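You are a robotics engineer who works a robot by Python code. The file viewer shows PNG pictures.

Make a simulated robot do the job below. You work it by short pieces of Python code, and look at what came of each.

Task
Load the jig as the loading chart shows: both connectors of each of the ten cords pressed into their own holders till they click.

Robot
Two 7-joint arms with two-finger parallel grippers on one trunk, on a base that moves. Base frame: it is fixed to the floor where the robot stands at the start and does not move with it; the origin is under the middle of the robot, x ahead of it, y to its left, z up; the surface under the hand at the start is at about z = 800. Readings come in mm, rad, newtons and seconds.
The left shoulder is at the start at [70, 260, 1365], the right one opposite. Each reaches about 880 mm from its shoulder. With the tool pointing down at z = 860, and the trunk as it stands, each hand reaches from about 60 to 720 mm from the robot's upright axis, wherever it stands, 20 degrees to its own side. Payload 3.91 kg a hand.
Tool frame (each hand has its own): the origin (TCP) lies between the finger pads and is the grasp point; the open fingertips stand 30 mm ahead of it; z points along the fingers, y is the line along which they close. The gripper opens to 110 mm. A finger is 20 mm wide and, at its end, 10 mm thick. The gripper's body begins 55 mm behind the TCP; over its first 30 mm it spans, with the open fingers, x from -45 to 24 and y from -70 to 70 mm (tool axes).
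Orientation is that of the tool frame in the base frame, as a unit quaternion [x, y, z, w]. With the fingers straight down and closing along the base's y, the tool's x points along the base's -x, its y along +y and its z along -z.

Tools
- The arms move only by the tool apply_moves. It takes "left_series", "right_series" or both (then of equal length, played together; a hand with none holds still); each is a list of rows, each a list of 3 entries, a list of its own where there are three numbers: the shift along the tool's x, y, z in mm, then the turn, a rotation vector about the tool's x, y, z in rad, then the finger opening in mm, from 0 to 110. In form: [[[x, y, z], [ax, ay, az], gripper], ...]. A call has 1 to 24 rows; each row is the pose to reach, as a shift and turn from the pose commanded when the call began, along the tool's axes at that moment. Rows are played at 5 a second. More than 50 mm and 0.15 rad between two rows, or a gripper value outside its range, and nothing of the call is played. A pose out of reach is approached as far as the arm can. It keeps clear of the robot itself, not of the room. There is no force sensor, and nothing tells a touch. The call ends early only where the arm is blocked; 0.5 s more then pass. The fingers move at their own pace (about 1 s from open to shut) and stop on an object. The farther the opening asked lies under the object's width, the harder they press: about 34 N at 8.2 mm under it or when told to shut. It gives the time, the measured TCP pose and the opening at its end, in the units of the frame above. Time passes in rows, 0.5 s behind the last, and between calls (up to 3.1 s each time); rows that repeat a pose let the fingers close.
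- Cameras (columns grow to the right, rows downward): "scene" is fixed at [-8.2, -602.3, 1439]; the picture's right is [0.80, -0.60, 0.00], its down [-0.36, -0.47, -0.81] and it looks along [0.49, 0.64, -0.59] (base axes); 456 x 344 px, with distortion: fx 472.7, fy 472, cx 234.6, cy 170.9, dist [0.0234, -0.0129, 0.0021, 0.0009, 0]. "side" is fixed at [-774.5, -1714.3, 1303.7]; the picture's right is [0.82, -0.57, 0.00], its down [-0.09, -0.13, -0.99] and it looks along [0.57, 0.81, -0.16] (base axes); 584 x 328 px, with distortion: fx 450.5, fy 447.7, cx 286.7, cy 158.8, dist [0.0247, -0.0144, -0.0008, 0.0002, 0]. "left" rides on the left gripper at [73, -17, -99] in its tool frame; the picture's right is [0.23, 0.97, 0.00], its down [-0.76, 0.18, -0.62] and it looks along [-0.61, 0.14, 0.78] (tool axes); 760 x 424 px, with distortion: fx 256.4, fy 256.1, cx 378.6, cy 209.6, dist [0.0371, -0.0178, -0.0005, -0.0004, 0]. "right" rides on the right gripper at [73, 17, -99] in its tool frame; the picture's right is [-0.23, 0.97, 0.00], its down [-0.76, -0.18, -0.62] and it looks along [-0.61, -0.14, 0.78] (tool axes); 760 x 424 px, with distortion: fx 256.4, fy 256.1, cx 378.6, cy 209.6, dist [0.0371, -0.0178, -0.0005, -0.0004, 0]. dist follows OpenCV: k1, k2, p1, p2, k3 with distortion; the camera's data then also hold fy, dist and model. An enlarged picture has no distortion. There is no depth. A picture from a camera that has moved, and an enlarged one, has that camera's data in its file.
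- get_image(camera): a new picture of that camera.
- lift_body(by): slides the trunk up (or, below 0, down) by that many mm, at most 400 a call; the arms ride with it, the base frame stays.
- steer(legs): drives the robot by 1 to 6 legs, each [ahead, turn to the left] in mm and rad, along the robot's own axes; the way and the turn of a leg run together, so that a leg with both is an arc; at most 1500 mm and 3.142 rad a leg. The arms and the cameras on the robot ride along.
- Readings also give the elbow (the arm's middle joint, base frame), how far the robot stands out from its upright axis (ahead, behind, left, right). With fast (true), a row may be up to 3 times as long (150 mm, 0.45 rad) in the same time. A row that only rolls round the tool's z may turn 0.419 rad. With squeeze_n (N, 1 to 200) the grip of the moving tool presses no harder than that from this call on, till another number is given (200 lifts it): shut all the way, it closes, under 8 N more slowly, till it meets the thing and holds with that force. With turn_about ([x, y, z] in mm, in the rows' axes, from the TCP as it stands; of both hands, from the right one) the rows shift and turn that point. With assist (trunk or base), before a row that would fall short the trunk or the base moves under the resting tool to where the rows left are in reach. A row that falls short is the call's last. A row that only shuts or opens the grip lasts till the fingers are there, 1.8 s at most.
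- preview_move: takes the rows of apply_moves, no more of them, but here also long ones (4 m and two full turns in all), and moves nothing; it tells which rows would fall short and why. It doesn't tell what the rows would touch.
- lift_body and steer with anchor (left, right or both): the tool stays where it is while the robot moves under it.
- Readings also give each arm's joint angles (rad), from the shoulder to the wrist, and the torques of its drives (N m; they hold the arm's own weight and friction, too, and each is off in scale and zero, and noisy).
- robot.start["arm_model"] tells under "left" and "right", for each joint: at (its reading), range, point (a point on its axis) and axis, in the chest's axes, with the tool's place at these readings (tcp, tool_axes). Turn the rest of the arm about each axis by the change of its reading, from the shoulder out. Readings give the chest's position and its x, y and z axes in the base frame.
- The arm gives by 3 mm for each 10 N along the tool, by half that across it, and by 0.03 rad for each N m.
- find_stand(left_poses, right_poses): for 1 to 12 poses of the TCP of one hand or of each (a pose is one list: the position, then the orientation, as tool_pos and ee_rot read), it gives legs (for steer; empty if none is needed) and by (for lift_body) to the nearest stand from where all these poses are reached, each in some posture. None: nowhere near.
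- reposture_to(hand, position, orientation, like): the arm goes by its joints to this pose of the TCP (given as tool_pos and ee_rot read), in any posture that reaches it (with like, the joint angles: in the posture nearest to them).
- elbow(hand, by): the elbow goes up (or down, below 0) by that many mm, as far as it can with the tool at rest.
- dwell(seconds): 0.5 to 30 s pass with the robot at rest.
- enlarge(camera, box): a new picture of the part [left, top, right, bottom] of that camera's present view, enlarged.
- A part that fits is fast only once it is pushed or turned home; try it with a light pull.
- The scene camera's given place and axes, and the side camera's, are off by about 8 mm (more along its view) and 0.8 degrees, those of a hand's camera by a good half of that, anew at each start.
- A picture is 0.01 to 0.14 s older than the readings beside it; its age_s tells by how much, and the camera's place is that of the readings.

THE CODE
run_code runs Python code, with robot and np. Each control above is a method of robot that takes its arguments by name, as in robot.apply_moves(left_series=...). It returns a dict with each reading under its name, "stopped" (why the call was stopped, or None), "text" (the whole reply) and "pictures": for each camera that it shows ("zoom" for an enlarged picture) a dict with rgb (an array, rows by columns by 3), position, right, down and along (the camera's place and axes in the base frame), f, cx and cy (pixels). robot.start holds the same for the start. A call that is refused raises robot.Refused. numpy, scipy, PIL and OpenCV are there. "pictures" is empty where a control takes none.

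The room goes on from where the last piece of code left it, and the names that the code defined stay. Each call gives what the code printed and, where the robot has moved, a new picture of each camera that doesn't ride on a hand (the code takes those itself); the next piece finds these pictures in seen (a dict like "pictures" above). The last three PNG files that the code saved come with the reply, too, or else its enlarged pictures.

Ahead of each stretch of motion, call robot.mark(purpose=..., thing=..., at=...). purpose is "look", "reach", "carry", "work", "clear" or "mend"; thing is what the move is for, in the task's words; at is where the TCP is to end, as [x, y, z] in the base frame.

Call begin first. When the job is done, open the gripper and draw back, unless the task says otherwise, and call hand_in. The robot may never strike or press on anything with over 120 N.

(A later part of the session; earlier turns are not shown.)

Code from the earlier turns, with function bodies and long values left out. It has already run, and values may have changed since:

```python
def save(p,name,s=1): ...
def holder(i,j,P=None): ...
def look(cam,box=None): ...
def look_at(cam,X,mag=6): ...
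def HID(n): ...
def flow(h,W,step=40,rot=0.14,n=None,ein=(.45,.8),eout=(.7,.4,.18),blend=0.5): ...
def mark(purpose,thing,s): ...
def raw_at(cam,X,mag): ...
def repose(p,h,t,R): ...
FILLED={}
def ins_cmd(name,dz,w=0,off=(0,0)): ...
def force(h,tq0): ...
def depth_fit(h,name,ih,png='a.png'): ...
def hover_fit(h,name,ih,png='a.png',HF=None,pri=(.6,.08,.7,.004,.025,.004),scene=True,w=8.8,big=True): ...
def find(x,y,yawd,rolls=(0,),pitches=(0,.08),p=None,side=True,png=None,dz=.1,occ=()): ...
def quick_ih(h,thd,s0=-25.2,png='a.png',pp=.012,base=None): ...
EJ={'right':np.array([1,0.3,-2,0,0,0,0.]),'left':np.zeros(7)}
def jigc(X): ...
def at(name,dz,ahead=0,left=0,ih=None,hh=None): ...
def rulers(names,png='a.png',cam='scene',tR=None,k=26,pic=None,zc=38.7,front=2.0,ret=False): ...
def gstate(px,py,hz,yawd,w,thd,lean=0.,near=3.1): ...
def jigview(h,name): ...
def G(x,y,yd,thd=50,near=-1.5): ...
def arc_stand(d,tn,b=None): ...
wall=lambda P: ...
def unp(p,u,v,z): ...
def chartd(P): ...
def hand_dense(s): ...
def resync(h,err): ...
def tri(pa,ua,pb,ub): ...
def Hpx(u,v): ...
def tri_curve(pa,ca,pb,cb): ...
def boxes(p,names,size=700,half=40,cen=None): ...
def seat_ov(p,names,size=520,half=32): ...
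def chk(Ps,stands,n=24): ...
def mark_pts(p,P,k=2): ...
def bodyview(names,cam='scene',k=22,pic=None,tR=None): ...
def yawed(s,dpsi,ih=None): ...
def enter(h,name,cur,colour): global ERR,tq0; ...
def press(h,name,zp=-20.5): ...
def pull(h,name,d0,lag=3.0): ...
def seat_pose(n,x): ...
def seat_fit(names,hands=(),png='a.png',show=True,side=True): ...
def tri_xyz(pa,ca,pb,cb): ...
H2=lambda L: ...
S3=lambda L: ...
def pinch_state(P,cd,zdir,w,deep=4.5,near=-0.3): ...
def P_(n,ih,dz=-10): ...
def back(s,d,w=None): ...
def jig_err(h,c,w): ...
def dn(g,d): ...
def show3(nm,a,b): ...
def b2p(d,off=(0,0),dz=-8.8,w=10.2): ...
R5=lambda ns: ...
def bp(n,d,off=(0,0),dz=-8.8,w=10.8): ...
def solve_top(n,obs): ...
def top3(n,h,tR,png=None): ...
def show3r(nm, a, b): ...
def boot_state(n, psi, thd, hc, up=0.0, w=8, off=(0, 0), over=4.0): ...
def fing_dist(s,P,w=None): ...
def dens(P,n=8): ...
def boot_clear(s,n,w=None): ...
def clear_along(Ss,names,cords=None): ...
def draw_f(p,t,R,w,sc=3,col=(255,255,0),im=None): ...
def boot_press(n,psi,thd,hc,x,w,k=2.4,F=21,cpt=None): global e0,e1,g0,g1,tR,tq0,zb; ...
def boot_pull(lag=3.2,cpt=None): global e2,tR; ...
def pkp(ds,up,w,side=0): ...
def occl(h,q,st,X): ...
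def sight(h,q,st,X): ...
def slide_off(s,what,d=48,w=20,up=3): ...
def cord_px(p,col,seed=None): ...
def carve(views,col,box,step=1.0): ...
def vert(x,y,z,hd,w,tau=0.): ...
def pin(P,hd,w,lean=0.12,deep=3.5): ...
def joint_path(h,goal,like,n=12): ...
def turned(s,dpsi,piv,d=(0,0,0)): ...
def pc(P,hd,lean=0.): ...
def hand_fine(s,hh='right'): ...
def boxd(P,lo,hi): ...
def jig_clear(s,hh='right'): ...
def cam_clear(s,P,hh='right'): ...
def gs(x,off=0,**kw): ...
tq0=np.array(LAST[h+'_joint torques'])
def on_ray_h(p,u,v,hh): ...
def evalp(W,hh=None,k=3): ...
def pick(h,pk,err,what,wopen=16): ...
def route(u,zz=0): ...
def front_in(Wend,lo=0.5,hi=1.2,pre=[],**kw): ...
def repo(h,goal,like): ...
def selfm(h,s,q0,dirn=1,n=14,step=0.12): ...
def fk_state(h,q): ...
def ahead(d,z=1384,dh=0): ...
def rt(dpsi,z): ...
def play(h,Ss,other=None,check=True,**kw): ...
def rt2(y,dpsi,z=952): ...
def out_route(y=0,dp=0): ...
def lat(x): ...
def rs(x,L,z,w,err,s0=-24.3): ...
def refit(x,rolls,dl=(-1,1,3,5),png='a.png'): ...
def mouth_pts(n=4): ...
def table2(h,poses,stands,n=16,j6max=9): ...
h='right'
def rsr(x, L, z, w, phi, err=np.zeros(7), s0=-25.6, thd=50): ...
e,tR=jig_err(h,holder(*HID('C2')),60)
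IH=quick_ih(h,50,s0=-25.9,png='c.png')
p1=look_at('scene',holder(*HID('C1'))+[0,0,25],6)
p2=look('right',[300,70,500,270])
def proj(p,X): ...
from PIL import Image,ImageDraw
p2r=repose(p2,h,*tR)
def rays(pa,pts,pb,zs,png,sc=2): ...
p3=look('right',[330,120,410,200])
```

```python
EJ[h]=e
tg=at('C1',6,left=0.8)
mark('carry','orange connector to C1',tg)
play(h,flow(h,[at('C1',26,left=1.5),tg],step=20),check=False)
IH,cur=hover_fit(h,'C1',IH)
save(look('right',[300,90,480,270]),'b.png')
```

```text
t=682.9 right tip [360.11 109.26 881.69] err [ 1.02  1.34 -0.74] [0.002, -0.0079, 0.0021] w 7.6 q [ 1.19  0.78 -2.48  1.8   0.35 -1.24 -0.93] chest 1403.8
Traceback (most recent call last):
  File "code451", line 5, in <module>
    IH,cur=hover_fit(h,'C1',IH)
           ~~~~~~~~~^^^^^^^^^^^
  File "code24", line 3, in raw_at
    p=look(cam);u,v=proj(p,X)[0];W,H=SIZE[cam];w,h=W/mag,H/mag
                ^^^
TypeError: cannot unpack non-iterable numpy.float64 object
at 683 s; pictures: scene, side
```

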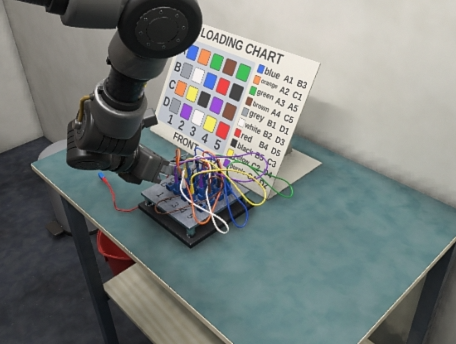

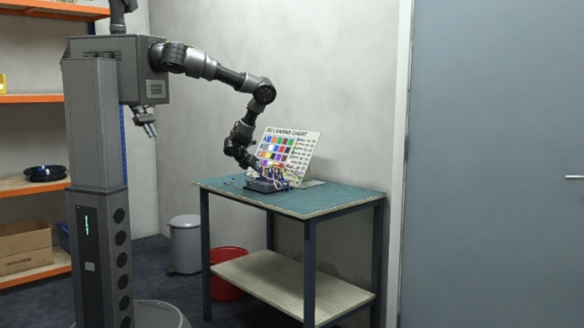

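```python
import linecache,re
ks=[k for k in linecache.cache if str(k).startswith('code')]
L=linecache.cache['code4'][2];i=[k for k,l in enumerate(L) if l.startswith('def proj(')][0]
exec(''.join(L[i:i+7]))
# make sure no other helper/global was shadowed
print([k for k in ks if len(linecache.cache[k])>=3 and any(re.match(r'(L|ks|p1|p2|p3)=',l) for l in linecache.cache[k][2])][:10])
IH,cur=hover_fit(h,'C1',IH)
save(look('right',[300,90,480,270]),'b.png')
```

```text
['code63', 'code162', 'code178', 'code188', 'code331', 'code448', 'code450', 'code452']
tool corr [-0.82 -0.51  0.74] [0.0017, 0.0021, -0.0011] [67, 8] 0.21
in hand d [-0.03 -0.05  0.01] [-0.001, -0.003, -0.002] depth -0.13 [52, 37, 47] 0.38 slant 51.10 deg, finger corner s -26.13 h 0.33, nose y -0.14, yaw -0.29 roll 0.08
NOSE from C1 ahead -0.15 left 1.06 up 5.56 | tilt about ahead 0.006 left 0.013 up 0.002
at 683 s; pictures: a.png, b.png
```

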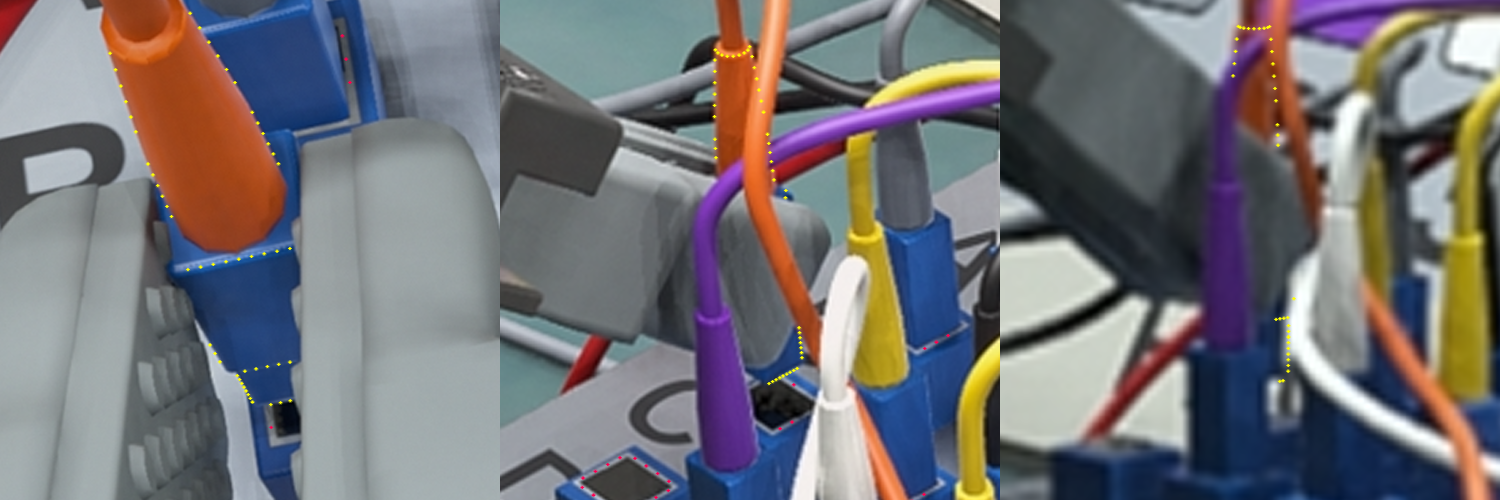

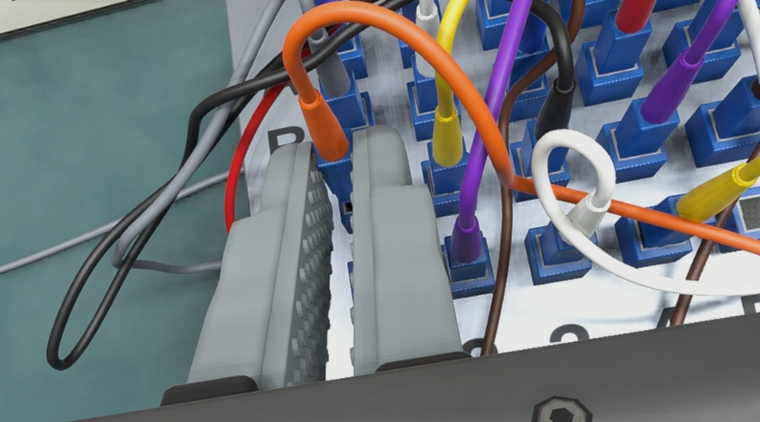

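```python
ok=enter(h,'C1',cur,'orange')
print(ok)
if ok: d0=press(h,'C1',-19.5)
```

```text
t=684.4 right tip [359.53 108.34 875.48] err [0.4  1.37 3.15] [-0.0059, 0.0009, 0.0035] w 7.6 q [ 1.09  0.79 -2.42  1.75  0.52 -1.24 -1.11] chest 1404.0
force [-2.68 -0.78 -3.04]
nose from C1 ahead -0.09 left 0.06 up -2.87 | tilt 0.000 -0.011 -0.006 [65, 12] 0.21 lag [-0.3   0.03  1.6 ]
True
t=685.4 right tip [360.12 108.16 866.65] err [0.99 1.19 9.32] [-0.0053, 0.0194, 0.004] w 7.6 q [ 1.    0.8  -2.33  1.7   0.62 -1.22 -1.24] chest 1405.1
force [ -1.42   1.73 -19.48]
nose from C1 ahead 0.21 left 0.12 up -10.42 | tilt 0.001 -0.029 -0.008 [54, 14] 0.27 lag [-0.33  0.08  8.99]
at 685 s; pictures: scene, side, b.png, c.png
```

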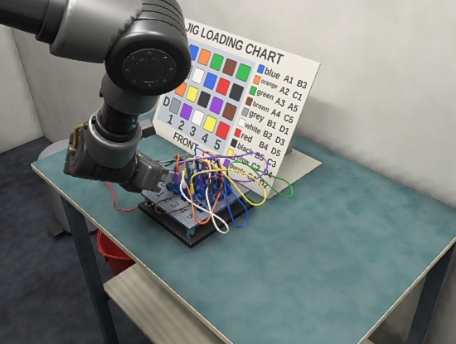

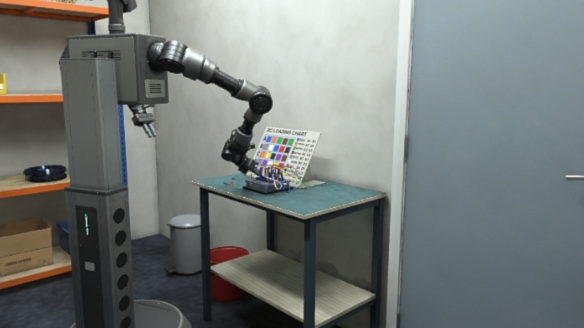

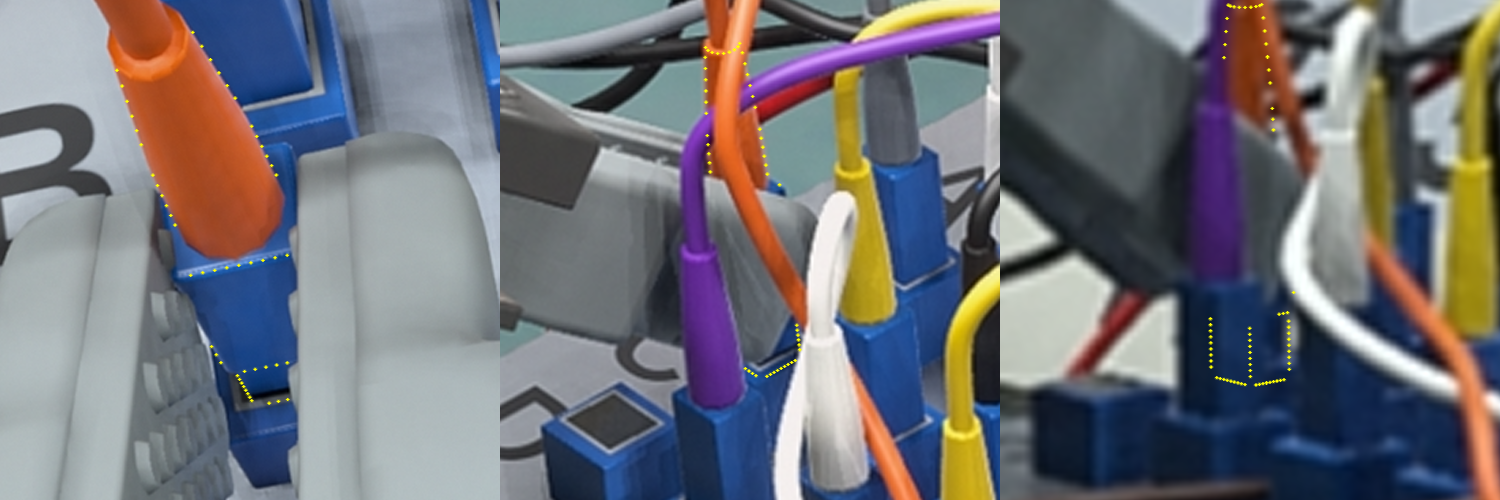

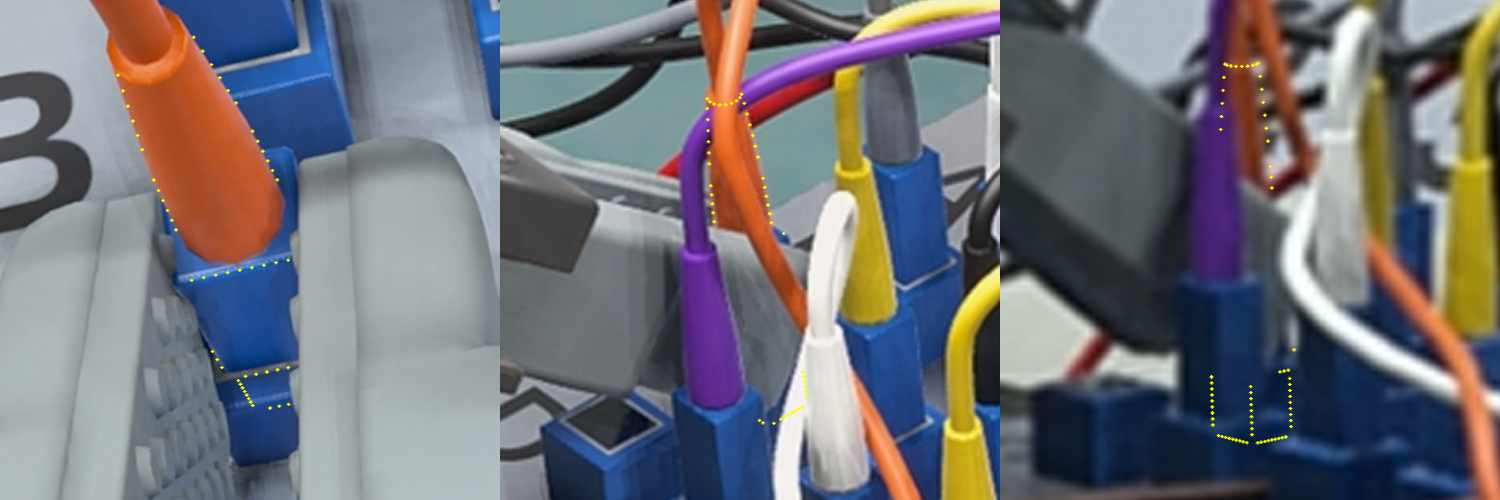

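```python
play(h,[ins_cmd('C1',z) for z in(-20.7,-21.5)],check=False);print('force',force(h,tq0))
d0=depth_fit(h,'C1',IH,'c.png')[0]
d=pull(h,'C1',d0,3.0)
```

```text
t=686.2 right tip [358.1  107.86 864.5 ] err [-1.02  0.89  9.17] [-0.0052, 0.0201, 0.0046] w 7.6 q [ 0.96  0.81 -2.28  1.69  0.66 -1.21 -1.31] chest 1404.0
force [ -1.78   1.39 -21.81]
nose from C1 ahead 0.42 left 0.10 up -12.12 | tilt 0.001 -0.030 -0.008 [60, 16] 0.24 lag [-0.15  0.09  9.29]
t=687.2 right tip [360.02 108.91 864.97] err [ 0.89  1.94 -2.74] [0.0023, -0.0097, 0.0022] w 7.6 q [ 0.92  0.85 -2.18  1.72  0.62 -1.18 -1.37] chest 1404.9
force [-6.4  -4.18 10.7 ]
nose from C1 ahead 0.16 left 0.03 up -11.97 | tilt -0.001 -0.001 0.001 [60, 13] 0.19 lag [ 0.13  0.07 -2.86]
rise 0.14
at 687 s; pictures: scene, side, c.png, a.png
```

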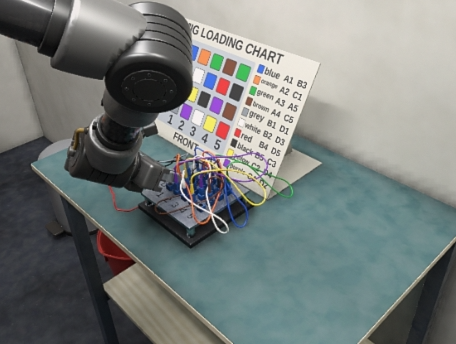

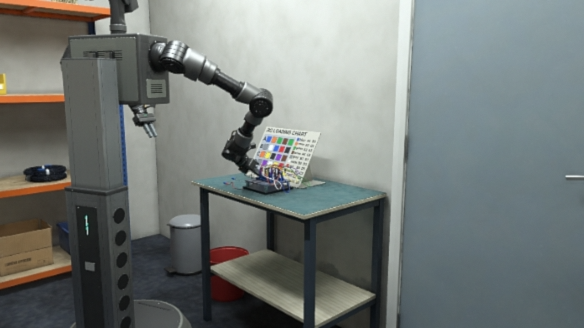

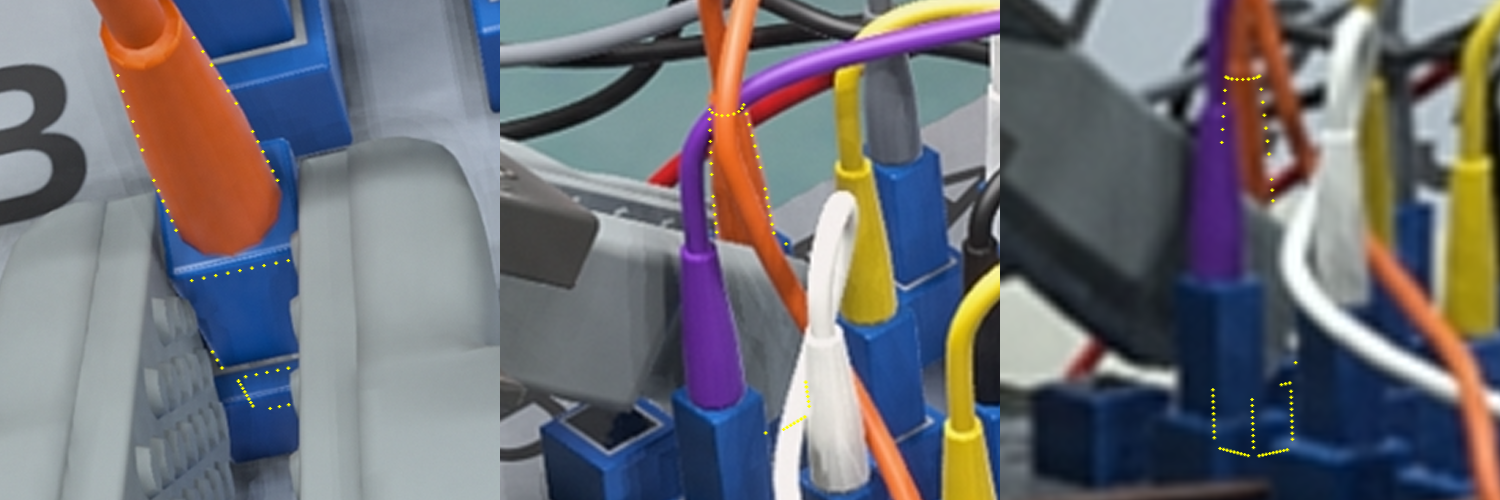

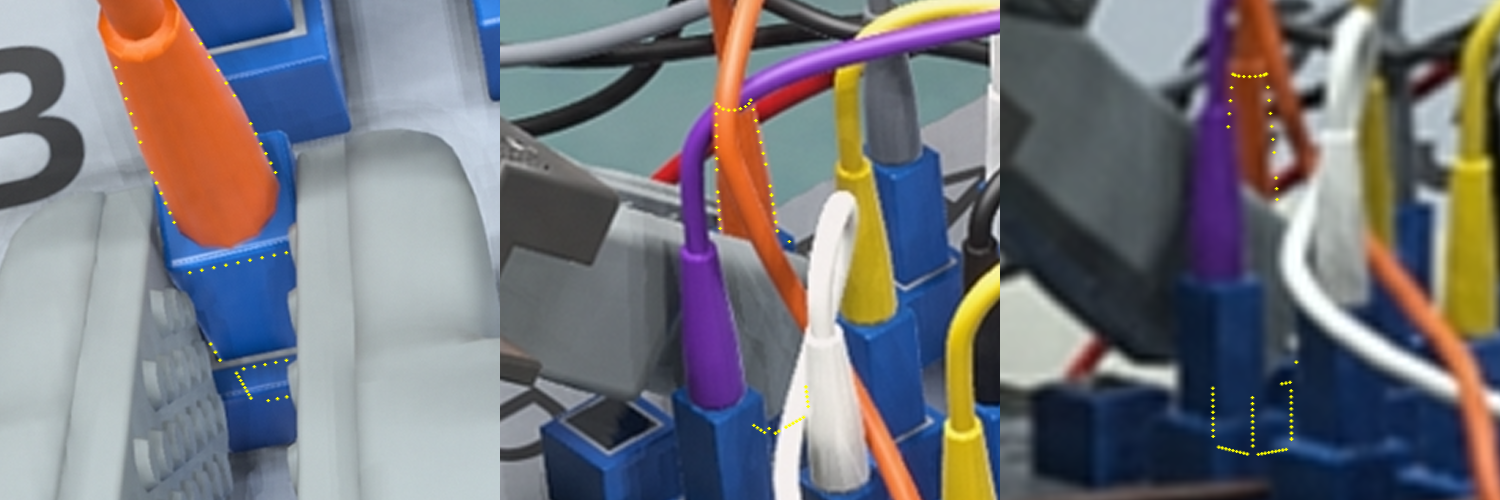

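```python
FILLED['C1']='orange'
slide_off(ins_cmd('C1',d0[2]+0.5),'orange connector in C1',d=48,w=0,up=4)
save(robot.enlarge(camera='scene',box=[70,110,280,268])['pictures']['zoom'],'a.png',2)
save(look('right'),'b.png')
```

```text
t=688.0 right tip [360.41 108.59 865.39] err [1.29 1.62 0.18] [0.0012, -0.0035, 0.0009] w 8.9 q [ 0.92  0.84 -2.18  1.71  0.64 -1.19 -1.37] chest 1406.6
t=689.9 right tip [322.81 103.45 898.12] err [ 1.06  0.99 -0.87] [0.001, -0.0086, 0.0014] w 0.0 q [ 0.9   0.83 -2.28  1.87  1.17 -1.28 -1.82] chest 1406.2
at 690 s; pictures: scene, side, a.png, b.png
```

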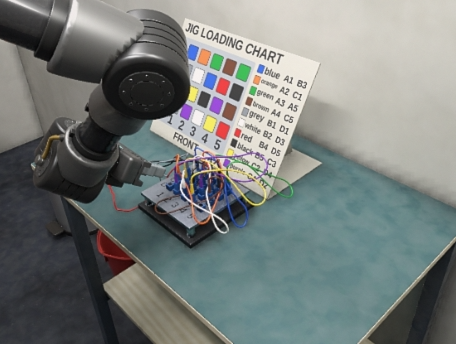

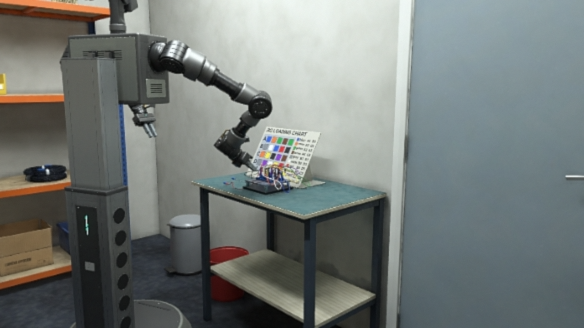

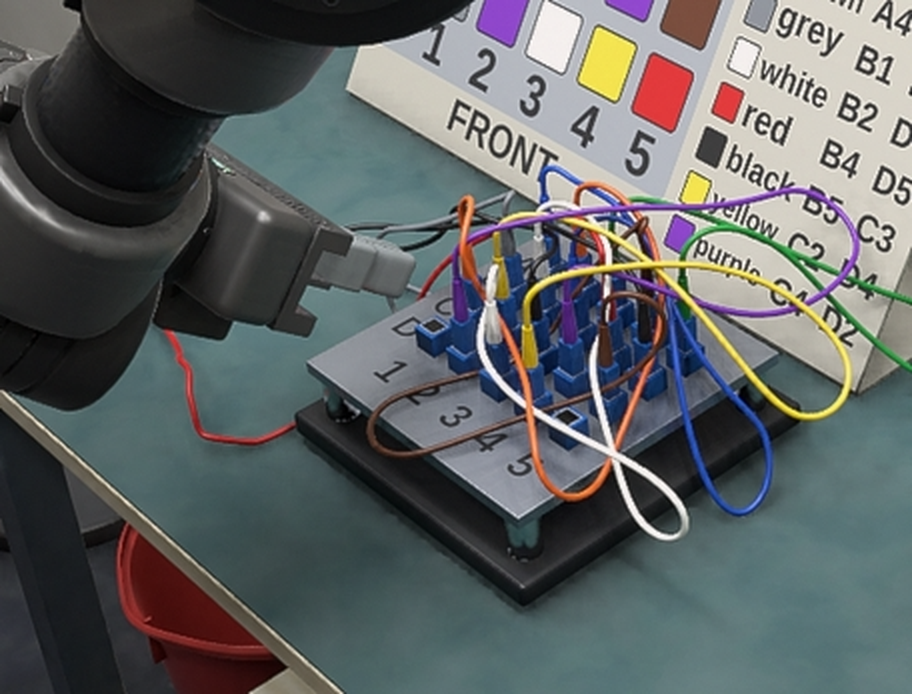

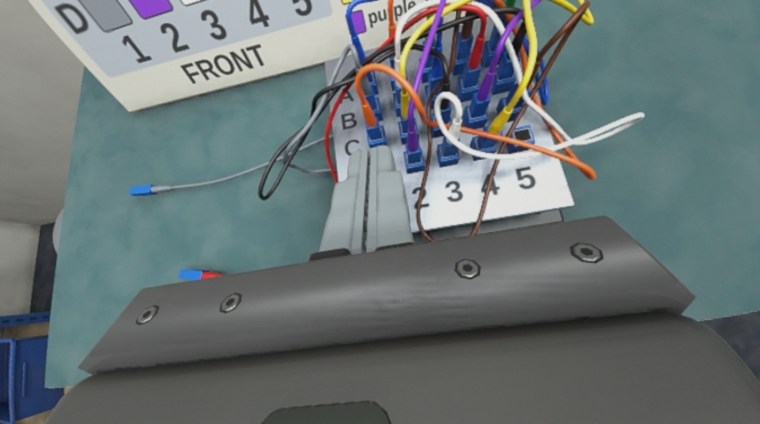

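```python
e,tR=jig_err(h,holder(*HID('C3')),70)
rulers(['C1','C2','D2','D3','D4','B1'],'a.png')
rulers(['C1','D2','D3','D4'],'b.png',cam='right',tR=tR)
save(look('right',[400,60,640,220]),'c.png',2)
```

```text
jig fit [72] 0.22 err [ 0.47  0.17 -0.1 ] [-0.0004, -0.0091, 0.0014]
at 690 s; pictures: a.png, b.png, c.png
```

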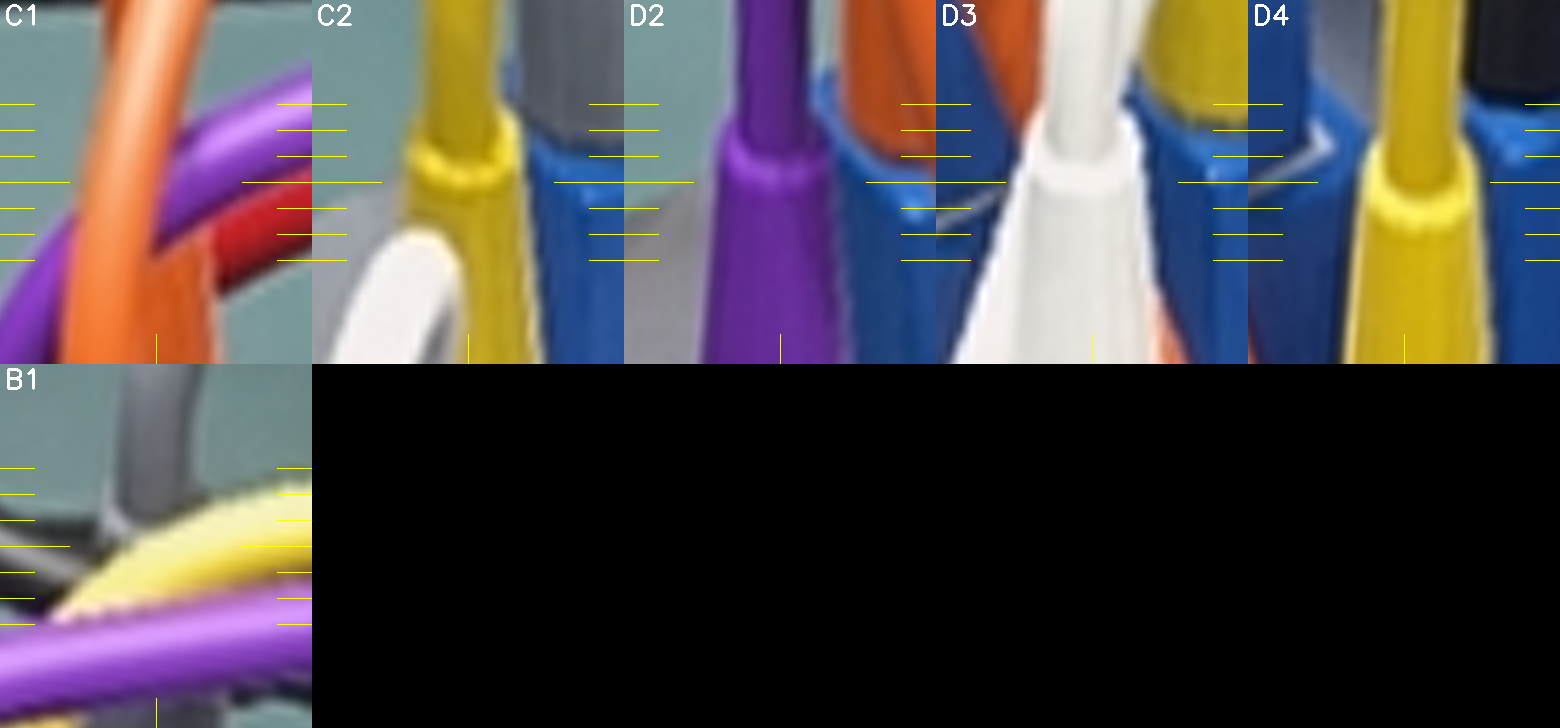

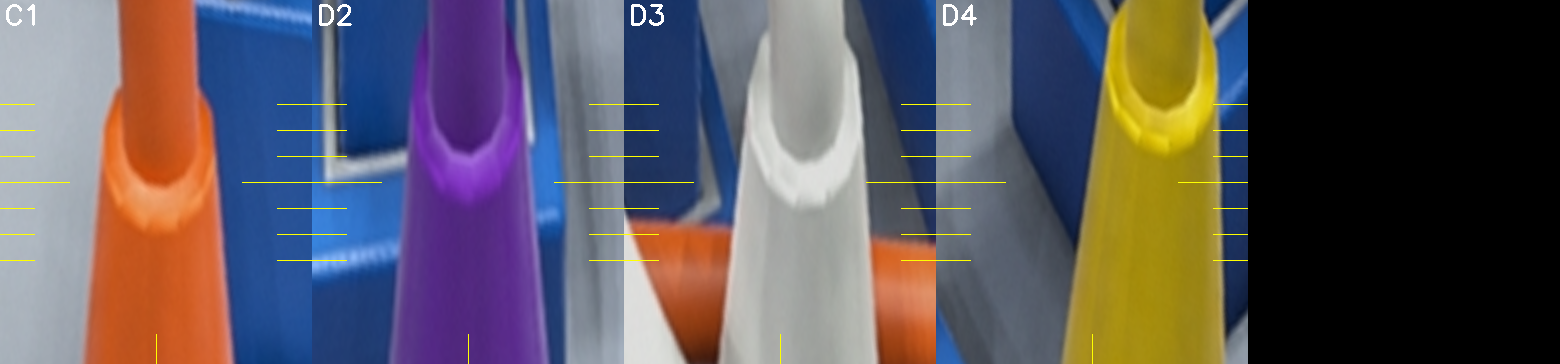

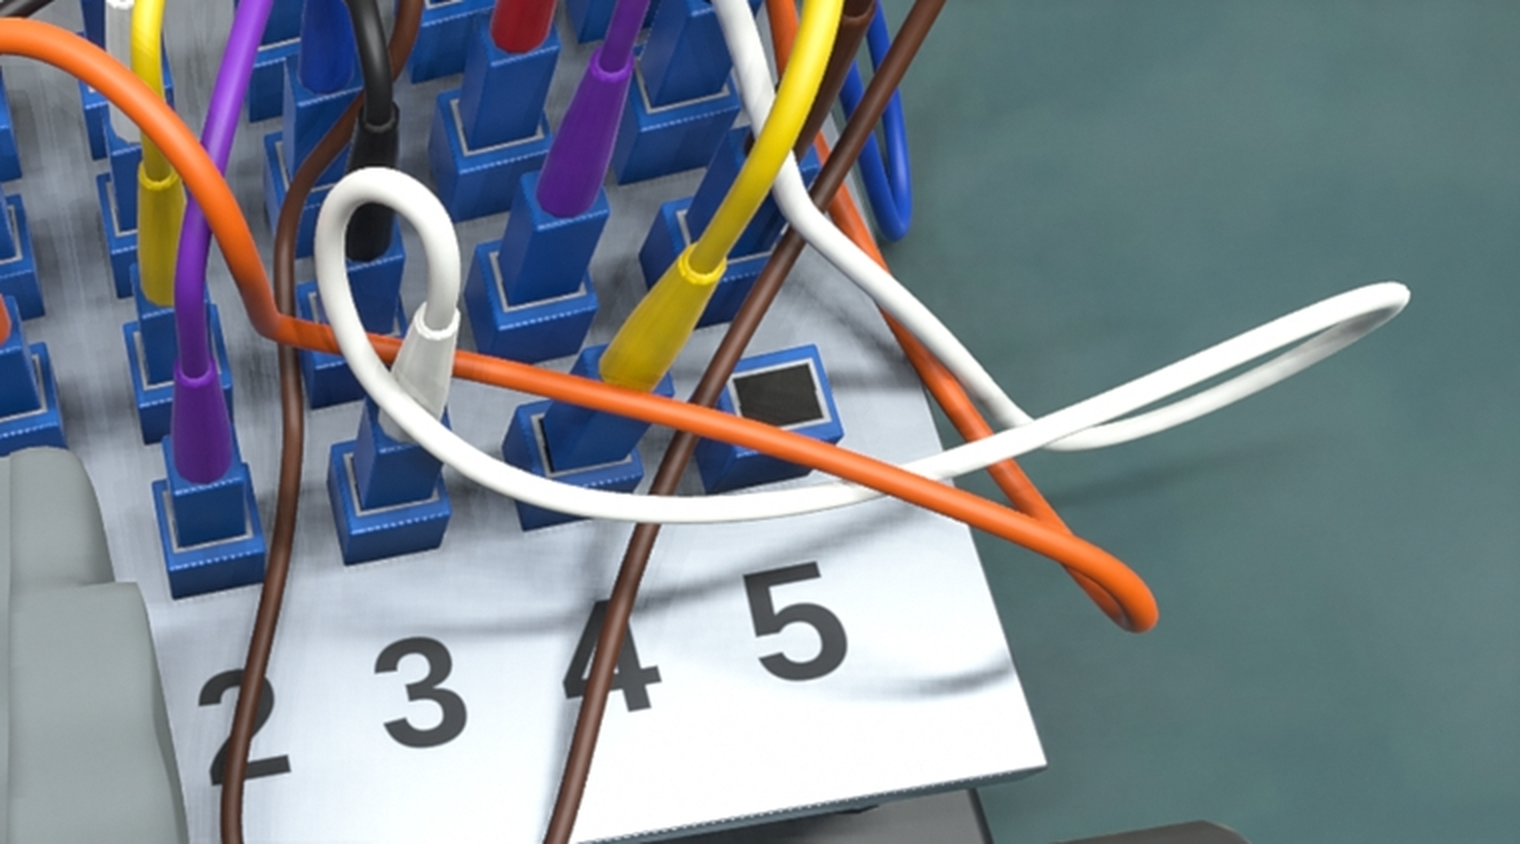

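```python
def src(*names):
    for nm in names:
        best=None
        for k in sorted([k for k in linecache.cache if str(k).startswith('code')],key=lambda k:int(k[4:])):
            ent=linecache.cache[k]
            if len(ent)<3: continue
            Ls=ent[2]
            for i,l in enumerate(Ls):
                if l.startswith('def %s('%nm):
                    j=i+1
                    while j<len(Ls) and Ls[j].startswith(' '): j+=1
                    best=''.join(Ls[i:j])
        print(best)
src('rulers','solve_top','bodyview','boot_state','boot_press','boot_pull','find','grasp_state','jig_clear','cam_clear','tri','show3r','depth_fit','force','quick_ih','inhand_nom','descend_close','tryp')
```

```text
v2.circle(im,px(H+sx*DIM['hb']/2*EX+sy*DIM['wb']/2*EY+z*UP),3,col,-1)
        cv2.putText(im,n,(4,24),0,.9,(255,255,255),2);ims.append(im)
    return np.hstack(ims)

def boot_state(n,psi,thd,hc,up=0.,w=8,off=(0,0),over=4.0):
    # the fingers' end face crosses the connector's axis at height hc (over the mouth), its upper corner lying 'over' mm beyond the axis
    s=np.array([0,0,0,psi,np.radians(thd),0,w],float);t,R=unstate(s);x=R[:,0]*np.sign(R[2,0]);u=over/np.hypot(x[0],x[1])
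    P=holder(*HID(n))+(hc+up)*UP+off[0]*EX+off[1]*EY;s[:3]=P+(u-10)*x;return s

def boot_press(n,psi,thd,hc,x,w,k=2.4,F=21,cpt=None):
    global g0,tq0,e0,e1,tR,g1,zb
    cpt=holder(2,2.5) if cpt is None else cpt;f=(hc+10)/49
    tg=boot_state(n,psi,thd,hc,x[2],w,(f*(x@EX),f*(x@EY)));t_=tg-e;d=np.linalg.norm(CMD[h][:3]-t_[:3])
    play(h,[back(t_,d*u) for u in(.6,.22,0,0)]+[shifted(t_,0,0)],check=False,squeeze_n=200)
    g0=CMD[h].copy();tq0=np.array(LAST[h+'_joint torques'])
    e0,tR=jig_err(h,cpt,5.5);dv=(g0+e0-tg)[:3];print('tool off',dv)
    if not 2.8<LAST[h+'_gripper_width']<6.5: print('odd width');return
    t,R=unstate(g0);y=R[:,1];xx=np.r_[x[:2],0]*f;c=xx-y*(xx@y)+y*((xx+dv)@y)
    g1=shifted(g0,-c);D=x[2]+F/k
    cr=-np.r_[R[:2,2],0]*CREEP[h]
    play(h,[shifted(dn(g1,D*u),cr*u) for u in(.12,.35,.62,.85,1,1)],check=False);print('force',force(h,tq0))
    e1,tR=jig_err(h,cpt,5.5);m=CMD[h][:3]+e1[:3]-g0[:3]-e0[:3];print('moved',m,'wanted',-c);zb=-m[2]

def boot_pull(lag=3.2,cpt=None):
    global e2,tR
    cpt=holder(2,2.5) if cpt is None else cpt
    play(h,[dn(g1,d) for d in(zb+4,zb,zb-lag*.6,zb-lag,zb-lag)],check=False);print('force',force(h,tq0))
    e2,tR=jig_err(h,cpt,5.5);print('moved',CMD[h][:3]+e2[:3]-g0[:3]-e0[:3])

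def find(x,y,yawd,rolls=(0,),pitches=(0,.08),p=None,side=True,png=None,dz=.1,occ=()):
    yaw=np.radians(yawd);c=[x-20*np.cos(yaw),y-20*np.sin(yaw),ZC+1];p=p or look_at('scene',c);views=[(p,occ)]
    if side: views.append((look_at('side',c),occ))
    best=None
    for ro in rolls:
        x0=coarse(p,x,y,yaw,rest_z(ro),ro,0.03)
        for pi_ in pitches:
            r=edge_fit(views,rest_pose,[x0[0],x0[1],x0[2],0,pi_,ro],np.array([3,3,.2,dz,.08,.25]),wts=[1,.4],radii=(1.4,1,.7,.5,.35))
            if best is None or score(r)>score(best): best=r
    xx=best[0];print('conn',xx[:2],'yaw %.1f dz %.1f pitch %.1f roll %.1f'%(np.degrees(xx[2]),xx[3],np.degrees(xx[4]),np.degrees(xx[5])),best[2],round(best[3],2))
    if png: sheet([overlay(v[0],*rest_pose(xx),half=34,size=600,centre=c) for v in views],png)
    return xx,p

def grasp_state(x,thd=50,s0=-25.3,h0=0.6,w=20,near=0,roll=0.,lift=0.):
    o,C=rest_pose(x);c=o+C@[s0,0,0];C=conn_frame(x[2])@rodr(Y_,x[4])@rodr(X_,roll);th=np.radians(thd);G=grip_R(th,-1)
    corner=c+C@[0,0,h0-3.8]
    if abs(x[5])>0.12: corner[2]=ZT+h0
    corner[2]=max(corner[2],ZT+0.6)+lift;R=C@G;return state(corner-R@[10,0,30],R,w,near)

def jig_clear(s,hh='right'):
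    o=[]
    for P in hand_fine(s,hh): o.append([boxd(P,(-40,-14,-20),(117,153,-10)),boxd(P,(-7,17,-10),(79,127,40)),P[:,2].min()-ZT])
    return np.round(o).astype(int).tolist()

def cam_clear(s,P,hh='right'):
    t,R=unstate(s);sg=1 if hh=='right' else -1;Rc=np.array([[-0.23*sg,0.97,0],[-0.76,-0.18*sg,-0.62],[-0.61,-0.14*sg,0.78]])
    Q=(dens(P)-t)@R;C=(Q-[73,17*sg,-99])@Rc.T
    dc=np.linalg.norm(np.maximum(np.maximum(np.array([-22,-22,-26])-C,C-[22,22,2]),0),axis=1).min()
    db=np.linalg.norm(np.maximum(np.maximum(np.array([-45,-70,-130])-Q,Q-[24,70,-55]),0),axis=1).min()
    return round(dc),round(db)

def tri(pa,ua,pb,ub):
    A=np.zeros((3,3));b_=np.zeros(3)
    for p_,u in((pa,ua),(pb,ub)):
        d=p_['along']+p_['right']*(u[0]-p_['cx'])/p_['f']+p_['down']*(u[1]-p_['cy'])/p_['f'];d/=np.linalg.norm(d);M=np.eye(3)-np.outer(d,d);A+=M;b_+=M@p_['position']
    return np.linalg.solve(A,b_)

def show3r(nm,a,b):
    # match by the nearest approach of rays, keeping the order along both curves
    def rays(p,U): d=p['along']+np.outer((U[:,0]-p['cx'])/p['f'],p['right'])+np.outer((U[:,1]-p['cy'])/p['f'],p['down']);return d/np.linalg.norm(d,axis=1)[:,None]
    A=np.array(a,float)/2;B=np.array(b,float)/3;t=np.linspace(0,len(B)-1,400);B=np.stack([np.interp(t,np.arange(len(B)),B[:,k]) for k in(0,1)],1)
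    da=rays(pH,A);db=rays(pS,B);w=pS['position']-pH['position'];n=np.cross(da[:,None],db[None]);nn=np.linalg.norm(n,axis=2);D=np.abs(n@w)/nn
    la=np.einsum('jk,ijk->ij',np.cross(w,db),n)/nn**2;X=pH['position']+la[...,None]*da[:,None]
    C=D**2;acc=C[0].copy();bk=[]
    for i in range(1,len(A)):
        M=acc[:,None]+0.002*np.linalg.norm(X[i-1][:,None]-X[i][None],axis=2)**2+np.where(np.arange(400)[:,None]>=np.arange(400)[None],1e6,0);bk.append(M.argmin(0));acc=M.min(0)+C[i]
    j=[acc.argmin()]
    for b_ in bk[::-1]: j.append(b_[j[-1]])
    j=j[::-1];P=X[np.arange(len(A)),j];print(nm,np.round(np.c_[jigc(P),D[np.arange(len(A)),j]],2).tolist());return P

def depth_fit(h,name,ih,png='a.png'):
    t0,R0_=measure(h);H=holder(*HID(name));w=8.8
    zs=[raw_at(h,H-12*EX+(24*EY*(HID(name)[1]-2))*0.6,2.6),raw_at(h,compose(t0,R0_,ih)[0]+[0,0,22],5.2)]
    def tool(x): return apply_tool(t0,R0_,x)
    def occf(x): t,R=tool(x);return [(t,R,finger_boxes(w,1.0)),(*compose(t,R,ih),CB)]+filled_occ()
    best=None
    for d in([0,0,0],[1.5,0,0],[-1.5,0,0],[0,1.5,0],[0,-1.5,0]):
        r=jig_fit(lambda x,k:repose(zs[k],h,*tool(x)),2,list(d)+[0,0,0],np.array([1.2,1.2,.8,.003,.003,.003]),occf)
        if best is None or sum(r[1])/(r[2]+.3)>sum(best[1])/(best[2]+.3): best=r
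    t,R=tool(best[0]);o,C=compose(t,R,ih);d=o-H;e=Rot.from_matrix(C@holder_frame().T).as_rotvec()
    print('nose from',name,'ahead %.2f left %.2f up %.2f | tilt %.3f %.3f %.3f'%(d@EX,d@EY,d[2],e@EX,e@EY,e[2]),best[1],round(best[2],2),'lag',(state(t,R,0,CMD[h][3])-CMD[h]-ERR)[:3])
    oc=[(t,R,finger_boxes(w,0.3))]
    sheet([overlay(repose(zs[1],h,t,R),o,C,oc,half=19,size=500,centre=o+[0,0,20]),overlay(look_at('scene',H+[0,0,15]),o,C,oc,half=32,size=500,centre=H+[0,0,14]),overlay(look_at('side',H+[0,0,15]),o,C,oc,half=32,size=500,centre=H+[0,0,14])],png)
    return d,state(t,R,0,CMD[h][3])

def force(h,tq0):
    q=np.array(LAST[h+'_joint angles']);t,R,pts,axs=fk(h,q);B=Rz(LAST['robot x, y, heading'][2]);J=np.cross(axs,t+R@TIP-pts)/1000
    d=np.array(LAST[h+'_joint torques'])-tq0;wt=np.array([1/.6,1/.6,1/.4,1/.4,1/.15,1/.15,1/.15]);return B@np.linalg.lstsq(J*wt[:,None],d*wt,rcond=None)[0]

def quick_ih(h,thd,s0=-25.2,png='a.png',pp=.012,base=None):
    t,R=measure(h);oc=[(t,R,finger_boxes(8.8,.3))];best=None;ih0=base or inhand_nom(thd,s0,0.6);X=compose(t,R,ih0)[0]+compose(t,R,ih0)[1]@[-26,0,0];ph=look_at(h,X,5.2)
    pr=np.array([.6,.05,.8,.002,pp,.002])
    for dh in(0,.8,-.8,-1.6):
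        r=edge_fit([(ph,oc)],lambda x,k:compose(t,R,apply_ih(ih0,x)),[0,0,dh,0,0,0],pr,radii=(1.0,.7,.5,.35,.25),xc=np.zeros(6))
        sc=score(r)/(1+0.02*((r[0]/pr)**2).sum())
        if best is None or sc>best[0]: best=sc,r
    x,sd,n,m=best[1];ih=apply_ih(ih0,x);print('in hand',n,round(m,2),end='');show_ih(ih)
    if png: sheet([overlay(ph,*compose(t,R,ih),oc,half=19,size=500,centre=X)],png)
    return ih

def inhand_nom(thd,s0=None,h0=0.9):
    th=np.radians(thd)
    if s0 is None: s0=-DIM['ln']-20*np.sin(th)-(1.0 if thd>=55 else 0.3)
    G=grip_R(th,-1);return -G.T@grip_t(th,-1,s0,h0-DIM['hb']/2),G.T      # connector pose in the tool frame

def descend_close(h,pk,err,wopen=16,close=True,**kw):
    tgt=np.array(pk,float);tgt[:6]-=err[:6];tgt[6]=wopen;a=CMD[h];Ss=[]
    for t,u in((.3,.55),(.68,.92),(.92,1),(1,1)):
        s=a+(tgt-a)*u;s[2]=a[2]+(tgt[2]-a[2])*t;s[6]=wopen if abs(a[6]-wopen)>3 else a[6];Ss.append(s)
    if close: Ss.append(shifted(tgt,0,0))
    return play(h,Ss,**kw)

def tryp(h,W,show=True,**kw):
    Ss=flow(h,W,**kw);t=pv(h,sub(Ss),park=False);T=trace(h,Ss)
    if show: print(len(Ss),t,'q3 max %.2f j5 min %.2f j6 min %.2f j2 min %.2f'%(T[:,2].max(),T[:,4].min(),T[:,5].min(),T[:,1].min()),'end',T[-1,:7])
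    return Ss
at 690 s; pictures: none, as the robot has not moved
```

```python
src('rulers','solve_top','bodyview')
```

```text
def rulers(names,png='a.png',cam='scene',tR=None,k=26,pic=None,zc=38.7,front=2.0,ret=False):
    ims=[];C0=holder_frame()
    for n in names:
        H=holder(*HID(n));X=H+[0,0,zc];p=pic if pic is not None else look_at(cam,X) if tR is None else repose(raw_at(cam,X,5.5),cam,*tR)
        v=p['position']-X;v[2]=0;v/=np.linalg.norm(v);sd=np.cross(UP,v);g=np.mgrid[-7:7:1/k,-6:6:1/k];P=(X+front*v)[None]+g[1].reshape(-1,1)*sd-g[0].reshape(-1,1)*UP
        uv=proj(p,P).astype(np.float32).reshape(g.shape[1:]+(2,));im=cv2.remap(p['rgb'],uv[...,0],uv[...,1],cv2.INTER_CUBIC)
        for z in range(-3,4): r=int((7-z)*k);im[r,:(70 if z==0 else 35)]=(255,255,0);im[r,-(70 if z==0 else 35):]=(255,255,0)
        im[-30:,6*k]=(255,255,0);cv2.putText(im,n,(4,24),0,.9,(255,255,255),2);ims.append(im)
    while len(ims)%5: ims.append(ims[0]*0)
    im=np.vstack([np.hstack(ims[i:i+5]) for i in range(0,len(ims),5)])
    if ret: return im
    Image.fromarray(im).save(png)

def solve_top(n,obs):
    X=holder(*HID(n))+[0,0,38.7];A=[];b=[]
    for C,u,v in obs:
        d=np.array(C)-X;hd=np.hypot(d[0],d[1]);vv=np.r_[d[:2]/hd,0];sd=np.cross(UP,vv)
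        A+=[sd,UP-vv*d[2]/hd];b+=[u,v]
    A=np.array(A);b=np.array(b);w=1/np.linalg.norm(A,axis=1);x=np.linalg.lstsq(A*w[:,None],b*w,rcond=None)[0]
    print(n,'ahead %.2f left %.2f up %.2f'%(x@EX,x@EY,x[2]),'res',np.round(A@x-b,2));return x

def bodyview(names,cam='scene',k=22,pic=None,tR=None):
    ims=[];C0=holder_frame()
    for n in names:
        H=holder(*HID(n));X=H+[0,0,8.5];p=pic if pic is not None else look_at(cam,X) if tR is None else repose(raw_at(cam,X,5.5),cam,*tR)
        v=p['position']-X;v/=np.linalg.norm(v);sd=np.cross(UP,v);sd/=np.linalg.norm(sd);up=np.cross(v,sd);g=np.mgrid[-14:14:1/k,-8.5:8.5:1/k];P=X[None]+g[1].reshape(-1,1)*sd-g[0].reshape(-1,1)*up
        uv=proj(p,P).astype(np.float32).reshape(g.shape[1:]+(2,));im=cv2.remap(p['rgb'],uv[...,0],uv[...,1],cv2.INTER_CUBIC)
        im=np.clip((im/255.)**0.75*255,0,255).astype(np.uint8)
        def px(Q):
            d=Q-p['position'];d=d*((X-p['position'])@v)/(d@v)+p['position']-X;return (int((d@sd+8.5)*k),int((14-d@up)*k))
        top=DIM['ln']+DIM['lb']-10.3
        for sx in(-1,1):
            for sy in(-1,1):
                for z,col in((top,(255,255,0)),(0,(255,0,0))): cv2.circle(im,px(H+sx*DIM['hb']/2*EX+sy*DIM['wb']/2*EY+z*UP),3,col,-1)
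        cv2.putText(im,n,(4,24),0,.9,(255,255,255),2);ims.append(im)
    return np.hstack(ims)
at 690 s; pictures: none, as the robot has not moved
```

```python
pg=repose(raw_at(h,[351,366,803],6),h,*tR)
x,ps=find(351.3,386.2,92,p=pg,png='c.png')
pH=repose(look('right',[120,30,400,230]),h,*tR);save(pH,'a.png',2)
pS=look_at('scene',[345,190,860],4);save(pS,'b.png',3)
```

```text
conn [351.3 385.2] yaw 92.2 dz -0.2 pitch -0.4 roll -0.1 [136, 135] 0.39
at 690 s; pictures: c.png, a.png, b.png
```

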